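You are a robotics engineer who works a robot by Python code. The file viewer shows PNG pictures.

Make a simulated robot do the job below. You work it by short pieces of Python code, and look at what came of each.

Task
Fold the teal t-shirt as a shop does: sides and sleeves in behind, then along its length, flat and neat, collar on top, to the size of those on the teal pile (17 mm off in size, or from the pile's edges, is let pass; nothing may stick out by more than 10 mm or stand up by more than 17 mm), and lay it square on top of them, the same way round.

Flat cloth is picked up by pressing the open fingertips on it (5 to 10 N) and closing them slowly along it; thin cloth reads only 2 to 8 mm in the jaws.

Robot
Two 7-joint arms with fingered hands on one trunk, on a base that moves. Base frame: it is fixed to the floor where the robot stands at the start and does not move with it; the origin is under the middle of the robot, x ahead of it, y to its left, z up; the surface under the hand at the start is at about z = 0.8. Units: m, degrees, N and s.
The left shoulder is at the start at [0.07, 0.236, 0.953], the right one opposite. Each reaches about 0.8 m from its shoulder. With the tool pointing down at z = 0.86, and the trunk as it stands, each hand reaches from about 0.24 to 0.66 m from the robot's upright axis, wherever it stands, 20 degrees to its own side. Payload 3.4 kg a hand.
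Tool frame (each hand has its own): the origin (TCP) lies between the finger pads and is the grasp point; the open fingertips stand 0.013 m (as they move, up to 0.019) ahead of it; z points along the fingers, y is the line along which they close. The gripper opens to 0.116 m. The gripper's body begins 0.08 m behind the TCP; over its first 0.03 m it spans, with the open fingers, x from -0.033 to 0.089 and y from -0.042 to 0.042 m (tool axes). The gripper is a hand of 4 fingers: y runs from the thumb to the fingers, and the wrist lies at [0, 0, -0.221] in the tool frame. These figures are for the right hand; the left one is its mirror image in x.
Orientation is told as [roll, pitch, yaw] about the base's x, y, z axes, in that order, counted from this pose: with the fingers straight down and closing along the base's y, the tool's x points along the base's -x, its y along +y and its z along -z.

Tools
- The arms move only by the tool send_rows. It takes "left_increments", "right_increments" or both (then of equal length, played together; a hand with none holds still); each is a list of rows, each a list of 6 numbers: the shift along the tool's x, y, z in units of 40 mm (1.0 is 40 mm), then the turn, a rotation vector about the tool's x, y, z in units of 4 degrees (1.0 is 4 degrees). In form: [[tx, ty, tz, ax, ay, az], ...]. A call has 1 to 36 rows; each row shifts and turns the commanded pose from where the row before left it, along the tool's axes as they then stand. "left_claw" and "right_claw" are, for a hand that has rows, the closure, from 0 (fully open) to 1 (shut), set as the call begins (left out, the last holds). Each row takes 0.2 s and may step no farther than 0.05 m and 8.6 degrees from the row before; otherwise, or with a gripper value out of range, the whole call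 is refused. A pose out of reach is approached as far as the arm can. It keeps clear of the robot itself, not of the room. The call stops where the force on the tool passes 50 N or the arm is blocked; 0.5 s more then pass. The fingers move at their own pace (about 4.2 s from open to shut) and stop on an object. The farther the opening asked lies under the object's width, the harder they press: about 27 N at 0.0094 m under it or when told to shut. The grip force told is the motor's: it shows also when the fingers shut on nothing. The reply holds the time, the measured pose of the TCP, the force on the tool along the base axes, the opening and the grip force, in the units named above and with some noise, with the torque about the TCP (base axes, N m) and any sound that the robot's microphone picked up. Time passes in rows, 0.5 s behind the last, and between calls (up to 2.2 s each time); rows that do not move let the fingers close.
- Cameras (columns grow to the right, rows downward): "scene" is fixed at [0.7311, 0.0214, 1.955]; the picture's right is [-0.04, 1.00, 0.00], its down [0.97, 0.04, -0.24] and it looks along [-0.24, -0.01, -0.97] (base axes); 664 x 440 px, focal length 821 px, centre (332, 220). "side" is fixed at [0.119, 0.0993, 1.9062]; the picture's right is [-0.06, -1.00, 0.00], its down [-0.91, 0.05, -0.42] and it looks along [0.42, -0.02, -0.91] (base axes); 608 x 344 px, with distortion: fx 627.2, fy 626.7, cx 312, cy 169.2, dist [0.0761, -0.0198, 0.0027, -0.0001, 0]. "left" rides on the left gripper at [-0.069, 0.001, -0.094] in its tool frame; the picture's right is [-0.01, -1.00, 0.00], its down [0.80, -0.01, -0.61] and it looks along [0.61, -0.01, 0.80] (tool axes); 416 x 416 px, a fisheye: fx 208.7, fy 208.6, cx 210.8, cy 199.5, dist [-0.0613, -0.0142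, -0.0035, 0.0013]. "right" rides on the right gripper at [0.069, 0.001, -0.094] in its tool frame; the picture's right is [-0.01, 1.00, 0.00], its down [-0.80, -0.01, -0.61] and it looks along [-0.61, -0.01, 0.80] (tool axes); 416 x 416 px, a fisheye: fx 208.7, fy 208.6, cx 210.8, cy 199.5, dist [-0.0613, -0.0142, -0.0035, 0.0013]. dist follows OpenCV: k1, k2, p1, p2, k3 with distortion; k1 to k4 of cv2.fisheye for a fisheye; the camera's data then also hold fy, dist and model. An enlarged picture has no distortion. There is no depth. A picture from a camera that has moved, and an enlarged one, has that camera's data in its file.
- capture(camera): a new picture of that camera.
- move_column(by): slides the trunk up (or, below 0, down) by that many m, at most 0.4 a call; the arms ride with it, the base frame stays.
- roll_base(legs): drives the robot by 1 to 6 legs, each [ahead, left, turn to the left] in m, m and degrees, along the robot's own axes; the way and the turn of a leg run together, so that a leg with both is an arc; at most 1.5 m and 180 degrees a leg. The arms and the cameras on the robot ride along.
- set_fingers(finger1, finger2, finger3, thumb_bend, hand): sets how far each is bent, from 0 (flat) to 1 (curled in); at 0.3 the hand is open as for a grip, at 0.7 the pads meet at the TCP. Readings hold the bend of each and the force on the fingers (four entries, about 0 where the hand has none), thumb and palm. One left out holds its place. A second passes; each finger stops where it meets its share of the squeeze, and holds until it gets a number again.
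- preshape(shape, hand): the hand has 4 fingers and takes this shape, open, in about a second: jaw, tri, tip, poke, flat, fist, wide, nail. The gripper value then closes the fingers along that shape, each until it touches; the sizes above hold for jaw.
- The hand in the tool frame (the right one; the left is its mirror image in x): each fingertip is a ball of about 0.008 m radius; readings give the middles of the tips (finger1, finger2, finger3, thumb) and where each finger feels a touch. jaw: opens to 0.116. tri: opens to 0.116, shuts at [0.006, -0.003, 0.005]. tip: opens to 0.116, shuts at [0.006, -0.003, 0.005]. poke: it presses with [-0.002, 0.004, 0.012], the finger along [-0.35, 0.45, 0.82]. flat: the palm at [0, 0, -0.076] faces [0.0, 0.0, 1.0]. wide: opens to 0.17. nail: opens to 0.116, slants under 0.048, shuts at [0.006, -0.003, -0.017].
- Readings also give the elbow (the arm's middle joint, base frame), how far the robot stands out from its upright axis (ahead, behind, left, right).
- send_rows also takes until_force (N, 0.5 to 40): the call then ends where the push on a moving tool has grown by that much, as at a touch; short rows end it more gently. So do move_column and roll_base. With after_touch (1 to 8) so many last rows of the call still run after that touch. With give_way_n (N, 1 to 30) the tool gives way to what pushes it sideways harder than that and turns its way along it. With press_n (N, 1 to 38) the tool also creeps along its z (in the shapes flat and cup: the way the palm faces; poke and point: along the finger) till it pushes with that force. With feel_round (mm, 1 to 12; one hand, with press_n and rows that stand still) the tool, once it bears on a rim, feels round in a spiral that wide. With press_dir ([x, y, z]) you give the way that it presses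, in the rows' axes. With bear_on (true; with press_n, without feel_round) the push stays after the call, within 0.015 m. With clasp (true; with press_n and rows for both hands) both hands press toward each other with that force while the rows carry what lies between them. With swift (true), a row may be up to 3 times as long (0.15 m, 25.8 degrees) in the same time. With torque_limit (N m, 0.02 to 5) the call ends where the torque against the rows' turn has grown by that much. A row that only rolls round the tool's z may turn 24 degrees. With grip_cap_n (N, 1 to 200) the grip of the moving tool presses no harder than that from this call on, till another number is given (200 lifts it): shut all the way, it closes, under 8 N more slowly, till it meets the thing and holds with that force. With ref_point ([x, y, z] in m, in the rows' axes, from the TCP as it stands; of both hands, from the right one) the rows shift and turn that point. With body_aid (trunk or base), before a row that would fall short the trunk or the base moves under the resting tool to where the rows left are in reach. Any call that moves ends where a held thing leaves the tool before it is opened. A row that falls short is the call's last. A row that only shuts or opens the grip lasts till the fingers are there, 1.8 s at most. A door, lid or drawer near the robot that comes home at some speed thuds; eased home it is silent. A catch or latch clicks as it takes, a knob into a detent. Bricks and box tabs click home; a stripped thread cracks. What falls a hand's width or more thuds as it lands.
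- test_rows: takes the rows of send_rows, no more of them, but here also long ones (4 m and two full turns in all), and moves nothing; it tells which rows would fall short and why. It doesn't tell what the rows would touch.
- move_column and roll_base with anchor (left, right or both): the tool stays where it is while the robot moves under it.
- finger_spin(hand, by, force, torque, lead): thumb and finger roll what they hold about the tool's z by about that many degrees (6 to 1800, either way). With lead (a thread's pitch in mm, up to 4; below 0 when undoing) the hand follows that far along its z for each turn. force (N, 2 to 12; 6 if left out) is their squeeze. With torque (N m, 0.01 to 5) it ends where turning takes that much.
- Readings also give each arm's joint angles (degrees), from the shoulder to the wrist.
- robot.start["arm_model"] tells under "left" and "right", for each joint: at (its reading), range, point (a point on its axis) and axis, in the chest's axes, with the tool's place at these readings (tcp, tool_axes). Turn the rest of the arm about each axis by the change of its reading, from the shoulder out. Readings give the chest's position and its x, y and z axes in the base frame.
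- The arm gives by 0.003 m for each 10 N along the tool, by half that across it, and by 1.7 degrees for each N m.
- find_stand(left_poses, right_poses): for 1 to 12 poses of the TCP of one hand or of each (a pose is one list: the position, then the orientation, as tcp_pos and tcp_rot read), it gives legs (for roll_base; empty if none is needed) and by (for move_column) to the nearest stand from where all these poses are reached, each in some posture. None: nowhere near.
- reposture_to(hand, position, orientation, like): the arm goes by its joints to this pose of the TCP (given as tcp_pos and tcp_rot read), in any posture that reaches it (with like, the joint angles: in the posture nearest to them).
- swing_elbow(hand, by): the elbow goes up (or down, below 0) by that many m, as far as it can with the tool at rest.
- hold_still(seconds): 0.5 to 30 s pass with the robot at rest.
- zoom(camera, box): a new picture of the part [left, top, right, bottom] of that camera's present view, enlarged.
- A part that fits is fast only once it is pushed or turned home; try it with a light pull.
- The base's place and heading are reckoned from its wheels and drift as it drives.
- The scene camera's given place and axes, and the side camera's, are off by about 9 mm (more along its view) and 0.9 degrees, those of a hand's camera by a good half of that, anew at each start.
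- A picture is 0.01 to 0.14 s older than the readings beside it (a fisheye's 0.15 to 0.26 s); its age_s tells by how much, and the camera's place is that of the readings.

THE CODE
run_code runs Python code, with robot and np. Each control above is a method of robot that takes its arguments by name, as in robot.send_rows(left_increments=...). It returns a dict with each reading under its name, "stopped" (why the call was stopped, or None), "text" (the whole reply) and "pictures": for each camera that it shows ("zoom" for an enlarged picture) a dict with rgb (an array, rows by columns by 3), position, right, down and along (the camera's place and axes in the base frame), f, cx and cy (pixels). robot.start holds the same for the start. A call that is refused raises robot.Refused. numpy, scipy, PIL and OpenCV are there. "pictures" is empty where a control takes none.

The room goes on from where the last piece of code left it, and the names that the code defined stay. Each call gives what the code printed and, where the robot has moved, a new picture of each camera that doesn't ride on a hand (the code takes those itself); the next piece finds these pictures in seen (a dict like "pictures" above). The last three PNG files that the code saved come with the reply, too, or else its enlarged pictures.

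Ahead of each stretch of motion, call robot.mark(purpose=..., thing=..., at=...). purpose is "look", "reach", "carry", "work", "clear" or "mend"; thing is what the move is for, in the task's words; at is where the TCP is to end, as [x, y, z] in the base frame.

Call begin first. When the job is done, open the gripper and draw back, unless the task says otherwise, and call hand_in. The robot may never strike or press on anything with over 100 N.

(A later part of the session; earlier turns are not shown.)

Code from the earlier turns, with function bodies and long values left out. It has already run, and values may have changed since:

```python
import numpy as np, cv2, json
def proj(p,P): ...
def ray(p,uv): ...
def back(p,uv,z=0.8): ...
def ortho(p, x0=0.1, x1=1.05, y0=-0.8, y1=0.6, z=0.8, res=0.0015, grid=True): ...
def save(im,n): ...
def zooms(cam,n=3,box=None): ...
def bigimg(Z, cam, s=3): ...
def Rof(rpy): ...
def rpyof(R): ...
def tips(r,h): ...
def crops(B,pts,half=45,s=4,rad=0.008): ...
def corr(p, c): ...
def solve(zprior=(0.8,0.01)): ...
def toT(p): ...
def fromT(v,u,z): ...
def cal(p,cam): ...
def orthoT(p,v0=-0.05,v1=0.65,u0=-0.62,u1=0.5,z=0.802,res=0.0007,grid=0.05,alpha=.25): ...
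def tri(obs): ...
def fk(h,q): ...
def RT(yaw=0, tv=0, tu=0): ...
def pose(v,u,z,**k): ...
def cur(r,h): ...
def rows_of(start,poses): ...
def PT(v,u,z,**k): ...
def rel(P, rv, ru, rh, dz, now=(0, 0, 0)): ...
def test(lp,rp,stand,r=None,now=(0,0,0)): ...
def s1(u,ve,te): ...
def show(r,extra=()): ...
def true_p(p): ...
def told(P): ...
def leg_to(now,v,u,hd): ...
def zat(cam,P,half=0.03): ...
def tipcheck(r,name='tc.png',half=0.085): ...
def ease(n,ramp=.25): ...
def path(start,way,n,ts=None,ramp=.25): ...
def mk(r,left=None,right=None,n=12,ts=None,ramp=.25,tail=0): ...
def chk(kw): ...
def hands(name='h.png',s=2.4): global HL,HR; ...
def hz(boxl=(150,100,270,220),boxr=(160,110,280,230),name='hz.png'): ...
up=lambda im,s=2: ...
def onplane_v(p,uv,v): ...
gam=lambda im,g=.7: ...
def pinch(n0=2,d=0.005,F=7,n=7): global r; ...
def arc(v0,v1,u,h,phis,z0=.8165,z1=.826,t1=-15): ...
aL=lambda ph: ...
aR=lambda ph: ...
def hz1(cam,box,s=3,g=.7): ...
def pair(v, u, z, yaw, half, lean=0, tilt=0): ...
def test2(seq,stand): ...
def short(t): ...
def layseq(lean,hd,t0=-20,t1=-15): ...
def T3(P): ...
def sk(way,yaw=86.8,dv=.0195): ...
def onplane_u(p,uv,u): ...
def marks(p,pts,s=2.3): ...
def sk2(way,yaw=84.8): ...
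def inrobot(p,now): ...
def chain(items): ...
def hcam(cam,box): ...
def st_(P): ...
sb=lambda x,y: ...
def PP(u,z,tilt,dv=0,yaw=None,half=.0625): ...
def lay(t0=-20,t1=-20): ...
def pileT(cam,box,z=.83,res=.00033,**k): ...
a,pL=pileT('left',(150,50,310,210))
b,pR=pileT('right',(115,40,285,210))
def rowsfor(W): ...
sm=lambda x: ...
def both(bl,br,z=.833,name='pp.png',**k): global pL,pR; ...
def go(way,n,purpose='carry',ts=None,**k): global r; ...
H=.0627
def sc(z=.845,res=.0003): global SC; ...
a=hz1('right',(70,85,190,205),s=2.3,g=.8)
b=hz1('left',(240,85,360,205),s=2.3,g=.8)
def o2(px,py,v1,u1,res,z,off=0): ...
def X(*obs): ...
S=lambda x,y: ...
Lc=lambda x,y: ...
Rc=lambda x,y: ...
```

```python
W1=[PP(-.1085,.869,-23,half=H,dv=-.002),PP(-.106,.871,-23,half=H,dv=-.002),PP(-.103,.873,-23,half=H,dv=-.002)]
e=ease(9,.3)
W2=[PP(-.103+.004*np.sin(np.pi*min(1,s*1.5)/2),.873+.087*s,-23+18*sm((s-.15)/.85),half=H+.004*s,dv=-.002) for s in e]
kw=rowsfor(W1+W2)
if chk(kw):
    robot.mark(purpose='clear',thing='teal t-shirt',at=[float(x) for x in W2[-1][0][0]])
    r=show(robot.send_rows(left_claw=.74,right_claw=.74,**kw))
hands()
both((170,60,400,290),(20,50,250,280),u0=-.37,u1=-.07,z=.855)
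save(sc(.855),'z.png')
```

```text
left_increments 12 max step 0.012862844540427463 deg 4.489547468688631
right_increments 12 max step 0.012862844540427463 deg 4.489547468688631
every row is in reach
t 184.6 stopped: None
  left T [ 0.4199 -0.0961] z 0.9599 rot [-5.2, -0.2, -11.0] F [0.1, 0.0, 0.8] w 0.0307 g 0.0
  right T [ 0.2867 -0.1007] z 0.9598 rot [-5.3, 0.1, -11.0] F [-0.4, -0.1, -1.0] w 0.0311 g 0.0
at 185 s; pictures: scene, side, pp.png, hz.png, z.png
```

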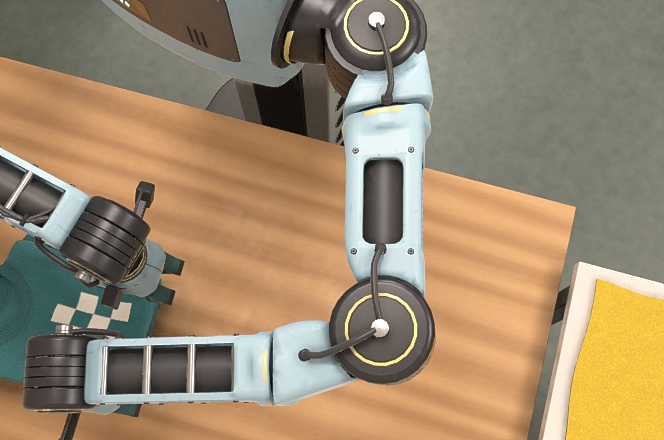

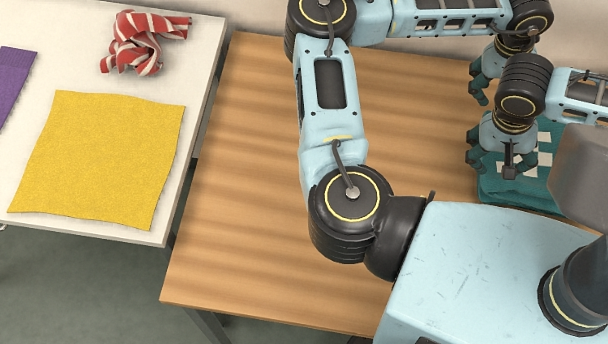

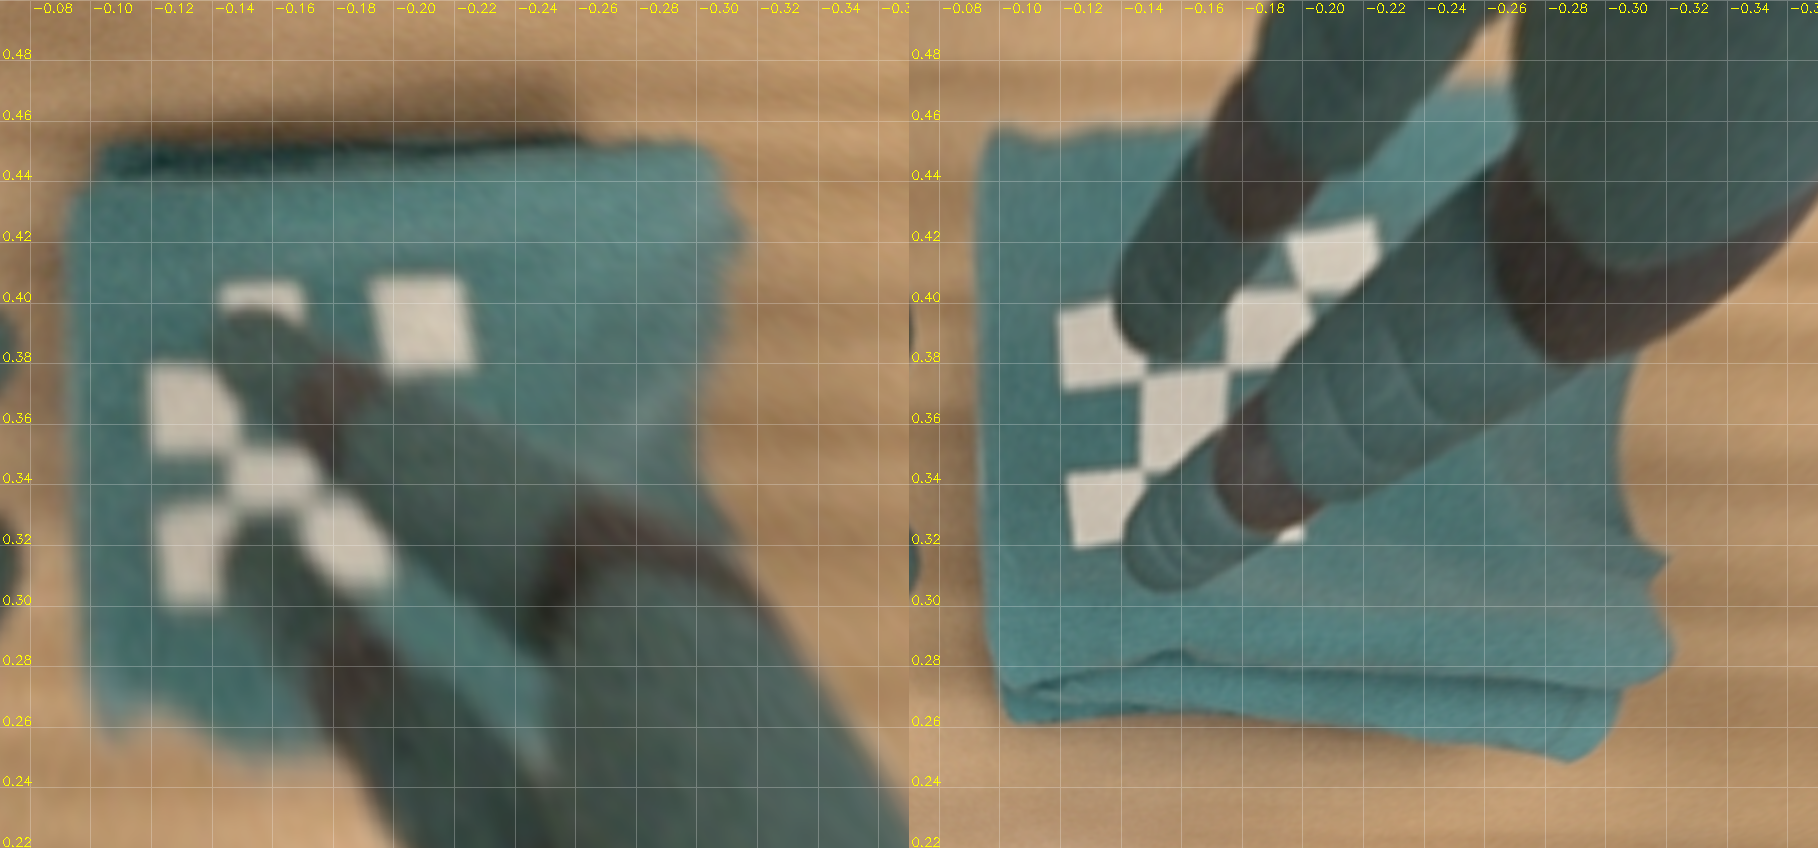

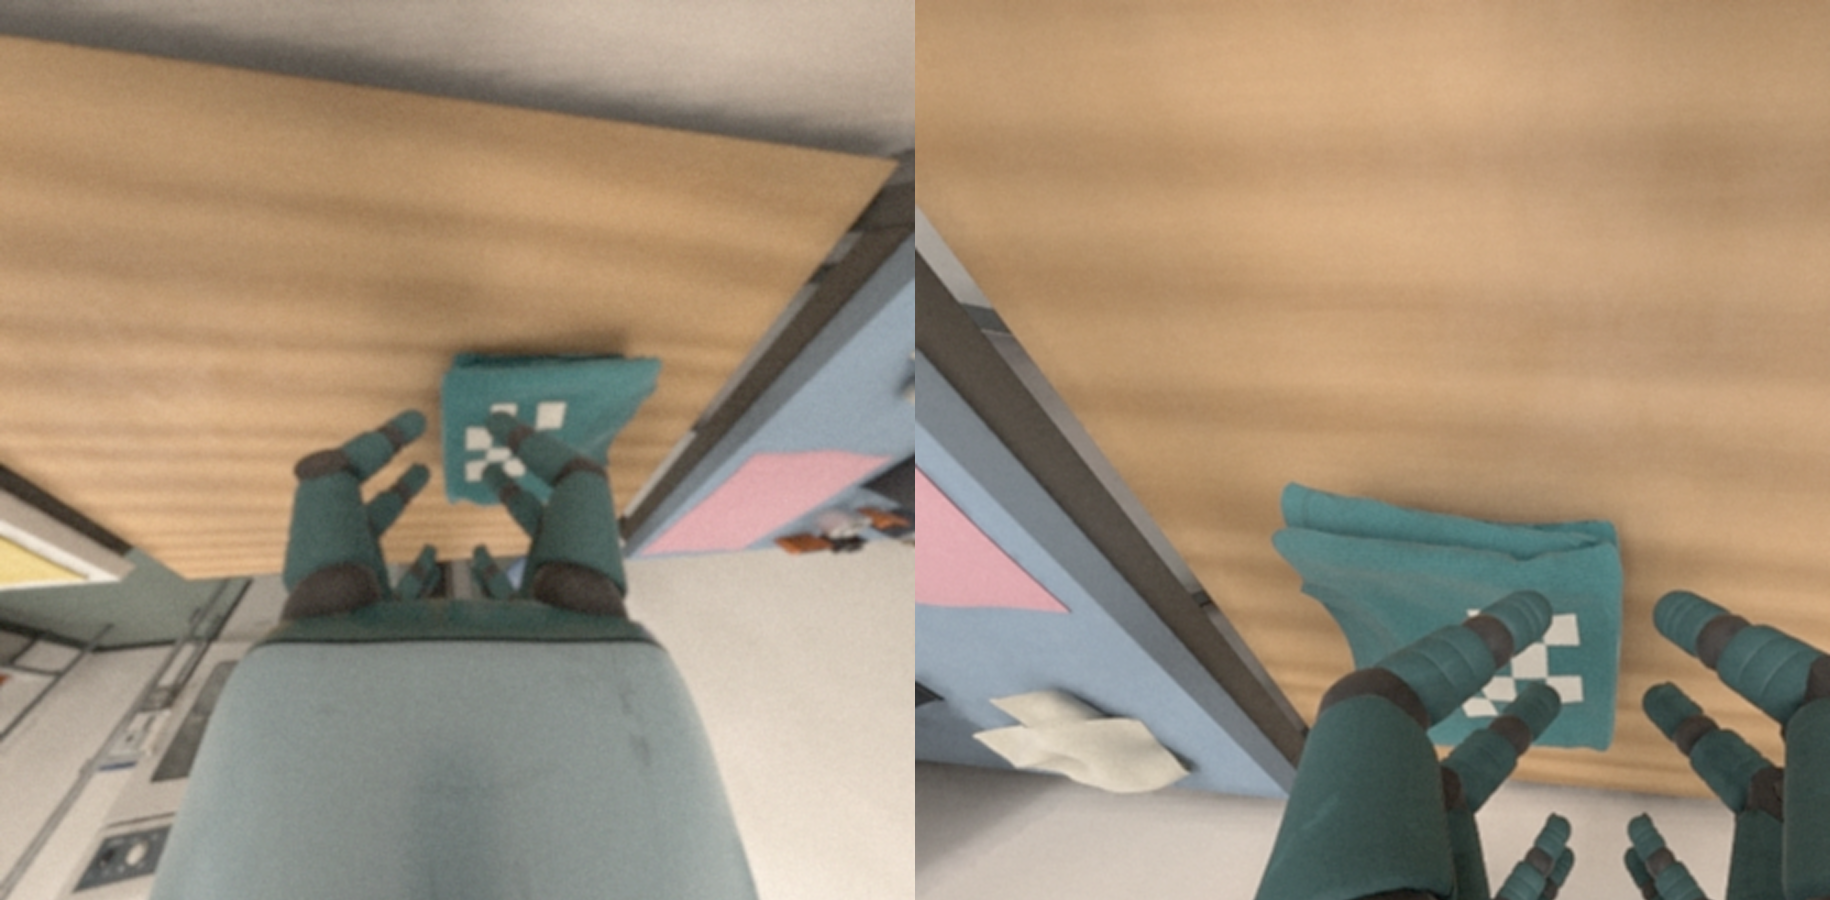

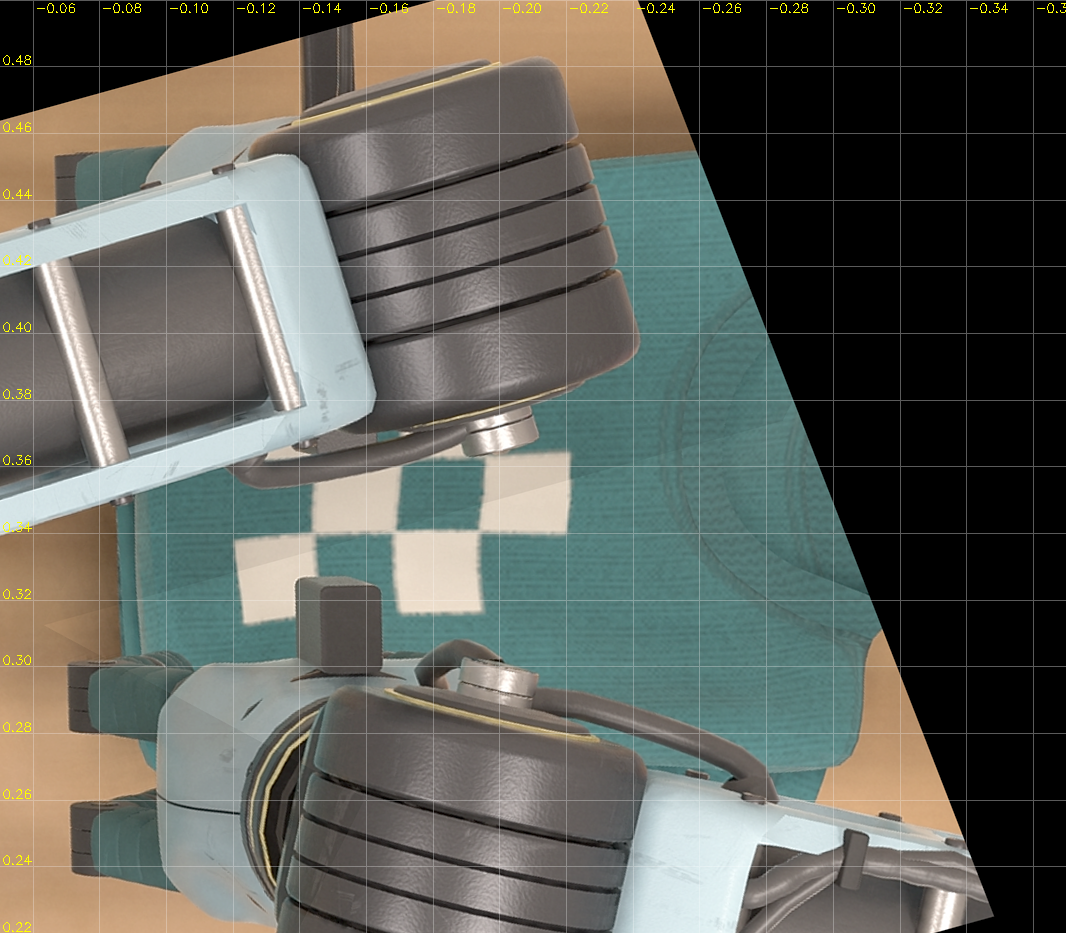

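```python
both((210,100,350,240),(70,90,220,240),u0=-.37,u1=-.07,z=.86)
```

```text
at 185 s; pictures: pp.png, hz.png
```

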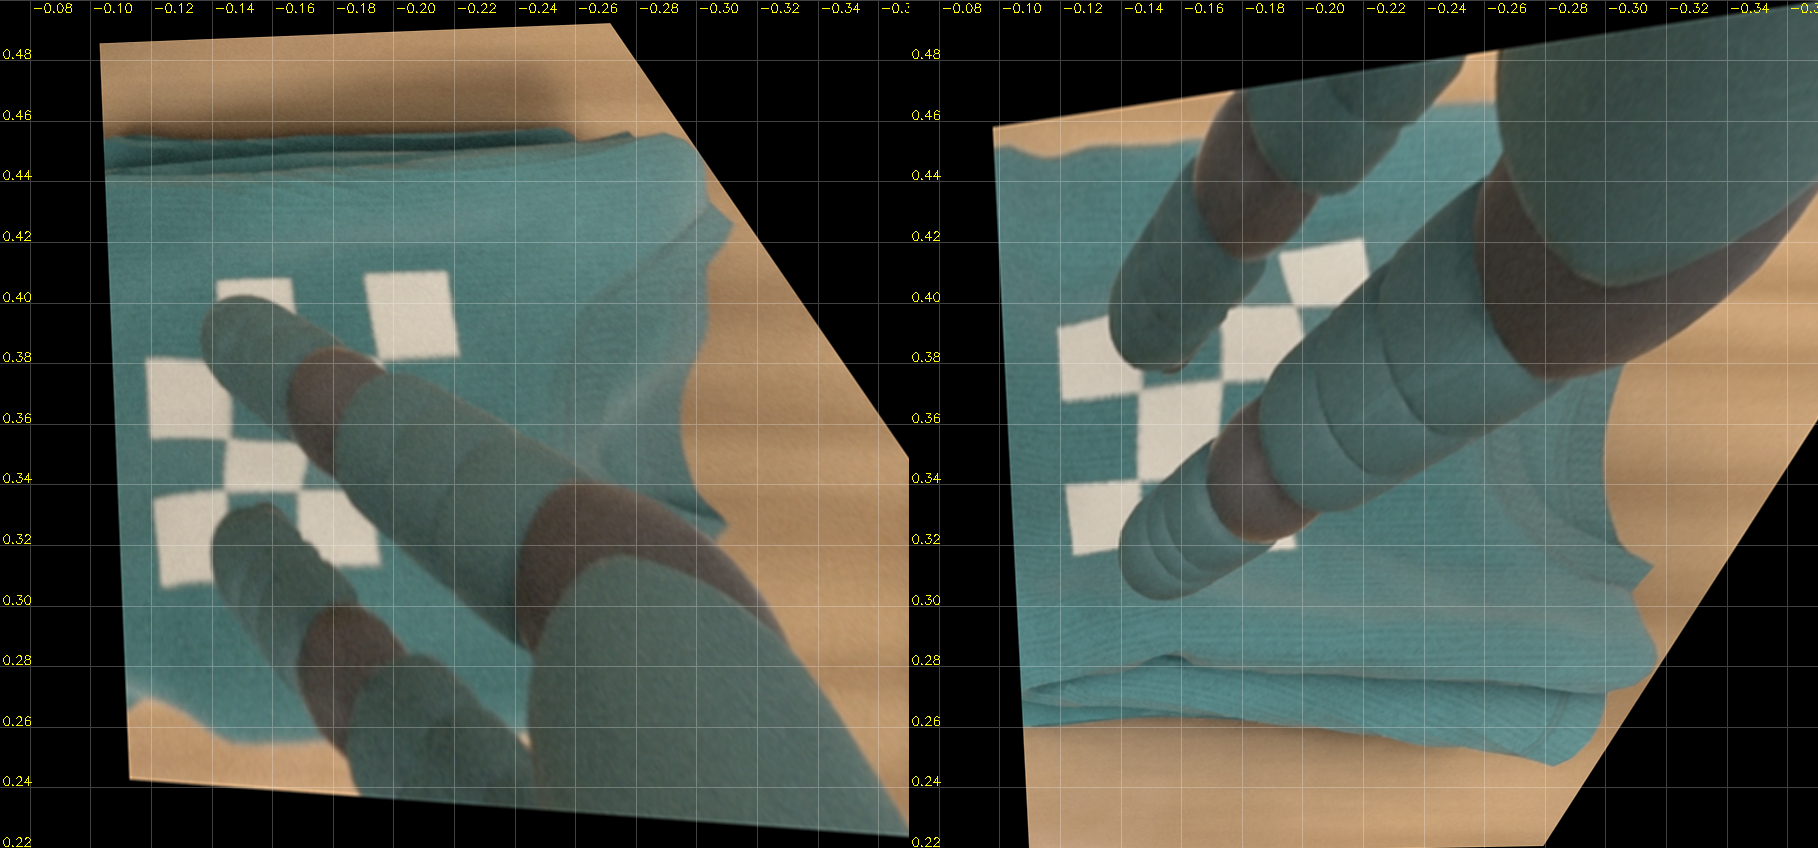

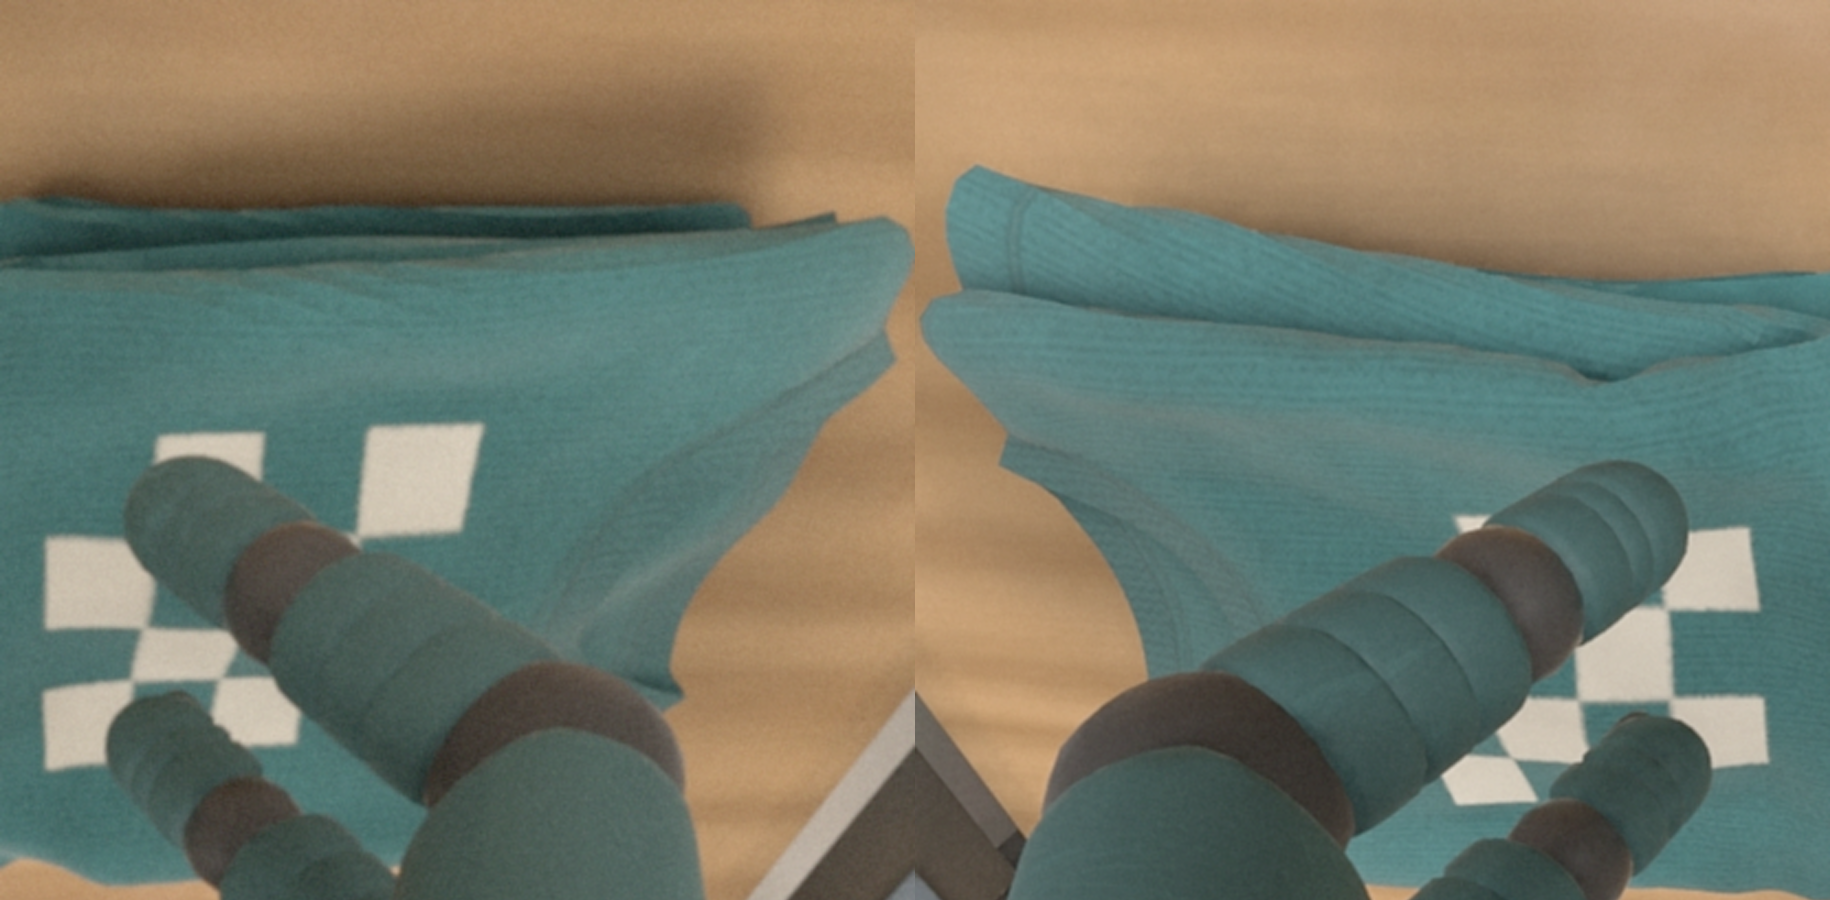

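```python
Lc=lambda x,y:(pL['position'],o2(x,y,.5,-.07,.00033,.86))
Rc=lambda x,y:(pR['position'],o2(x,y,.5,-.07,.00033,.86,909))
S=lambda x,y:(SC['position'],o2(x,y,.5,-.05,.0003,.855))
for nm,o in [('far top',[Lc(447,270),Rc(1364,238)]),('far 2',[Lc(364,274),Rc(1279,254)]),('low c1',[Lc(145,357),Rc(1057,327)]),('low c2',[Lc(150,438),Rc(1062,402)]),('low c3',[Lc(152,498),Rc(1065,486),S(234,540)]),('low c4',[Lc(161,588),Rc(1073,555),S(244,624)]),('mid',[Lc(226,439),Rc(1140,392)]),('near2',[Lc(381,566),Rc(1297,548),S(484,612)]),('near collar pt',[Lc(727,524),Rc(1654,566)]),('hem corner',[Rc(1553,766),(SC['position'],fromT(.2483,-.2864,.8515))]),('shoulder',[Rc(1640,683),S(848,762)])]:
    print(nm,X(*o))
```

```text
far top (array([ 0.4135, -0.2143,  0.8669]), np.float64(0.0011))
far 2 (array([ 0.4112, -0.1889,  0.8643]), np.float64(0.0009))
low c1 (array([ 0.3859, -0.1174,  0.8667]), np.float64(0.0007))
low c2 (array([ 0.361 , -0.1188,  0.8681]), np.float64(0.0007))
low c3 (array([ 0.3381, -0.1197,  0.8624]), np.float64(0.0015))
low c4 (array([ 0.3133, -0.1216,  0.8671]), np.float64(0.0017))
mid (array([ 0.3622, -0.1425,  0.8704]), np.float64(0.001))
near2 (array([ 0.3169, -0.1936,  0.8644]), np.float64(0.0019))
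near collar pt (array([ 0.3173, -0.3245,  0.85  ]), np.float64(0.002))
hem corner (array([ 0.2483, -0.2843,  0.8576]), np.float64(0.0009))
shoulder (array([ 0.2724, -0.298 ,  0.8708]), np.float64(0.001))
at 185 s; pictures: none, as the robot has not moved
```

```python
Lw=[PT(.36,-.03,.985,yaw=15),PT(.22,.08,.99,yaw=35)]
Rw=[PT(.275,-.185,.955,yaw=50),PT(.283,-.268,.915,yaw=90)]
kw=mk(r,Lw,Rw,n=16,ts=[0,.5,1])
if chk(kw):
    robot.mark(purpose='mend',thing='teal t-shirt',at=[float(x) for x in Rw[-1][0]])
    r=show(robot.send_rows(left_claw=0,right_claw=.68,**kw),['elbow'])
hands()
save(sc(.865),'z.png')
pR=hcam('right',(120,70,310,260)); save(up(gam(pR['rgb'],.8),3),'hz.png')
```

```text
left_increments 16 max step 0.03053951028421905 deg 3.2713836647245915
right_increments 16 max step 0.01508958501094111 deg 7.771647138068314
left hand would fall short: row 13, 14, 15, 16 (row 13: joint 4 at its end (1 is at the shoulder); short by 0.005 m and 0.0 degrees; the last pose is in reach with the trunk moved by 0.15 m; with body_aid the robot looks for a place from which the rows are in reach)
at 185 s; pictures: scene, side, h.png, z.png, hz.png
```

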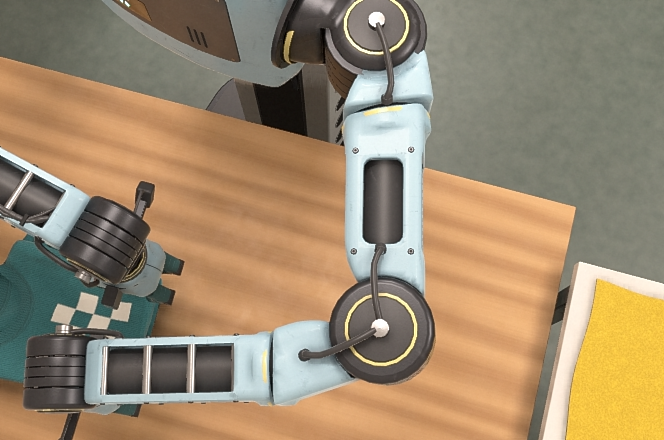

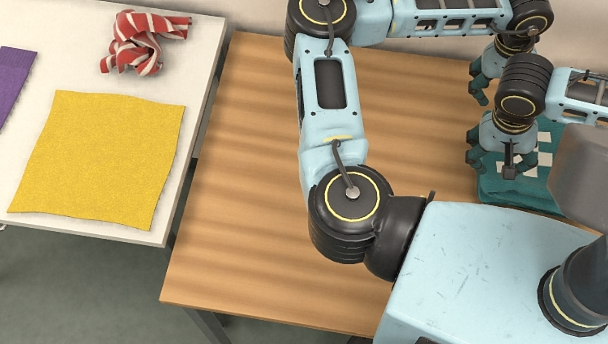

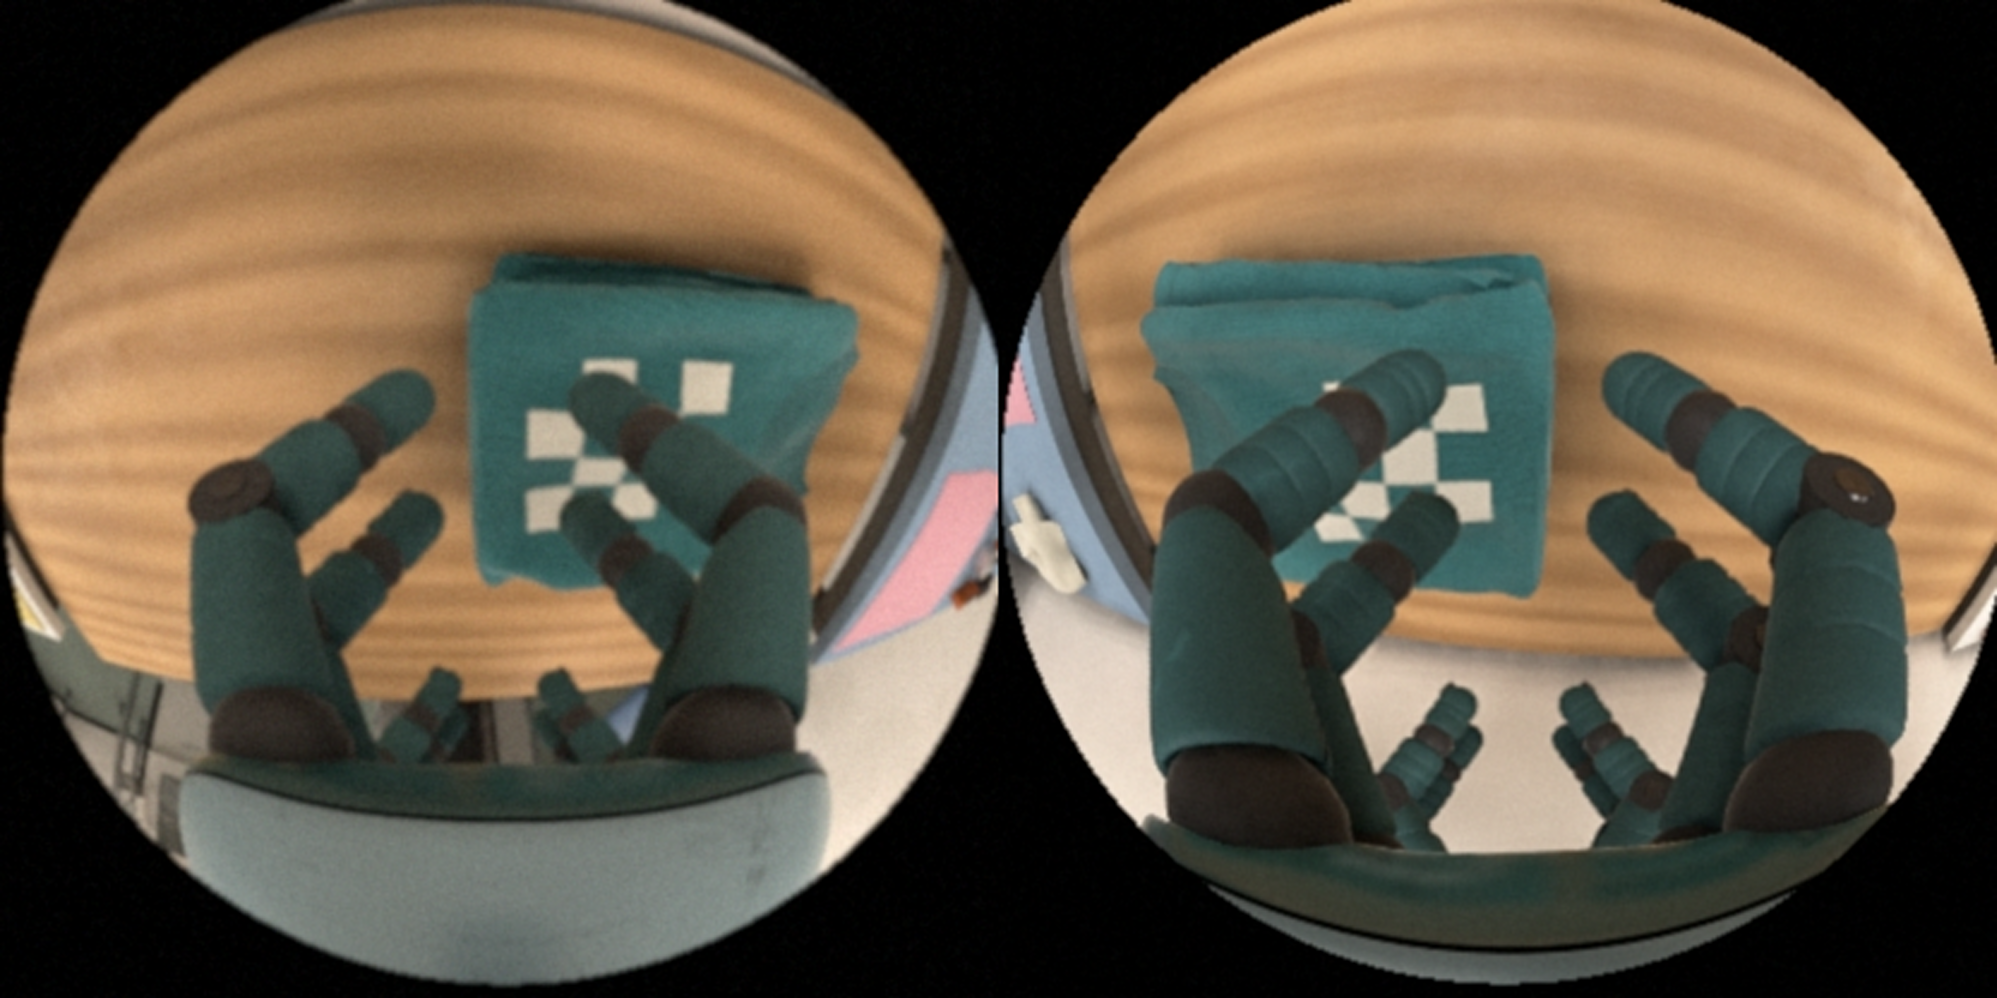

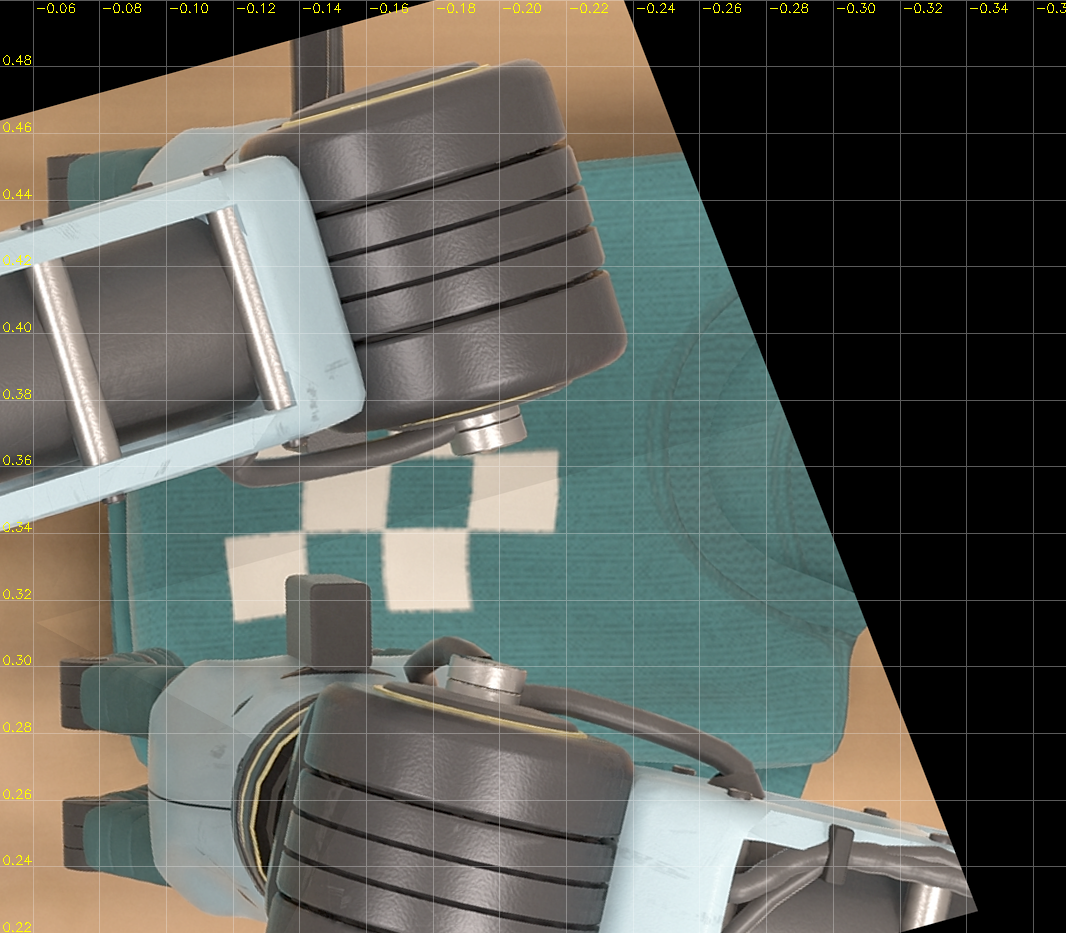

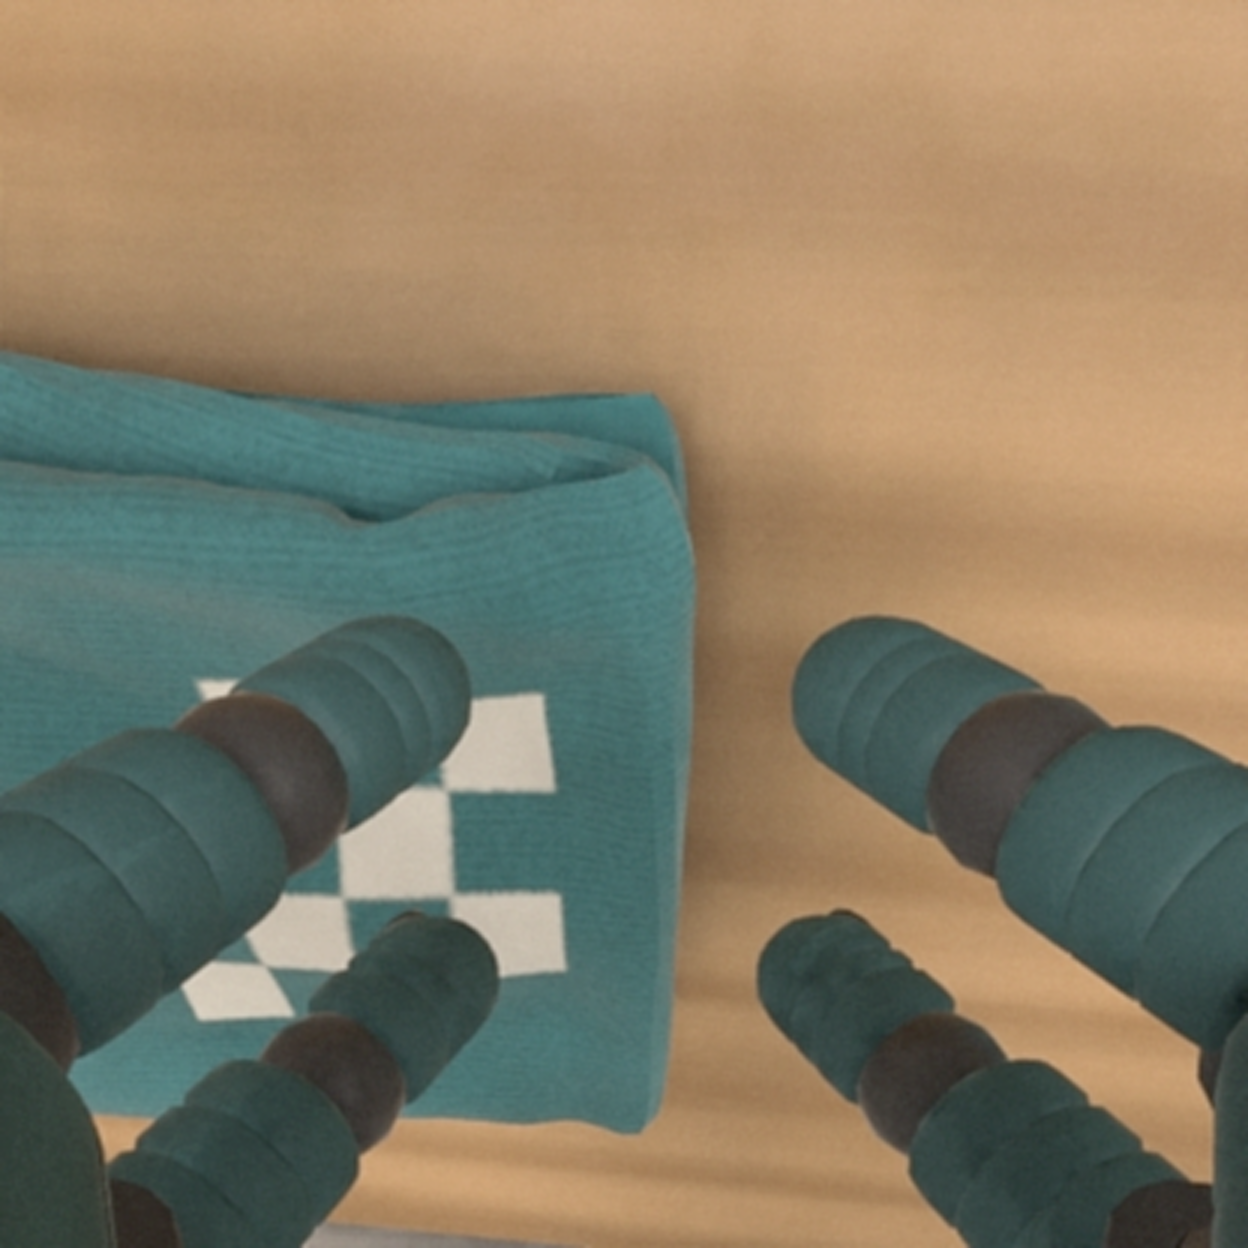

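```python
Lw=[PT(.38,-.01,.985,yaw=12),PT(.31,.12,.99,yaw=25)]
Rw=[PT(.275,-.185,.955,yaw=50),PT(.283,-.268,.915,yaw=90)]
kw=mk(r,Lw,Rw,n=16,ts=[0,.5,1])
if chk(kw):
    robot.mark(purpose='mend',thing='teal t-shirt',at=[float(x) for x in Rw[-1][0]])
    r=show(robot.send_rows(left_claw=0,right_claw=.68,**kw),['elbow'])
    hands()
    save(sc(.865),'z.png')
    pR=hcam('right',(120,70,310,260)); save(up(gam(pR['rgb'],.8),3),'hz.png')
```

```text
left_increments 16 max step 0.024273166926920553 deg 2.0888623706852374
right_increments 16 max step 0.01508958501094111 deg 7.771647138068314
every row is in reach
t 188.3 stopped: None
  left T [0.3096 0.1193] z 0.99 rot [0.0, -0.1, 12.3] F [0.4, -0.8, 0.2] w 0.1151 g 0.0 ('elbow', [0.529, 0.273, 1.231])
  right T [ 0.283  -0.2686] z 0.9147 rot [0.2, -0.2, 77.0] F [-0.2, 0.3, 0.2] w 0.037 g 0.0 ('elbow', [0.309, -0.596, 1.21])
at 188 s; pictures: scene, side, h.png, z.png, hz.png
```

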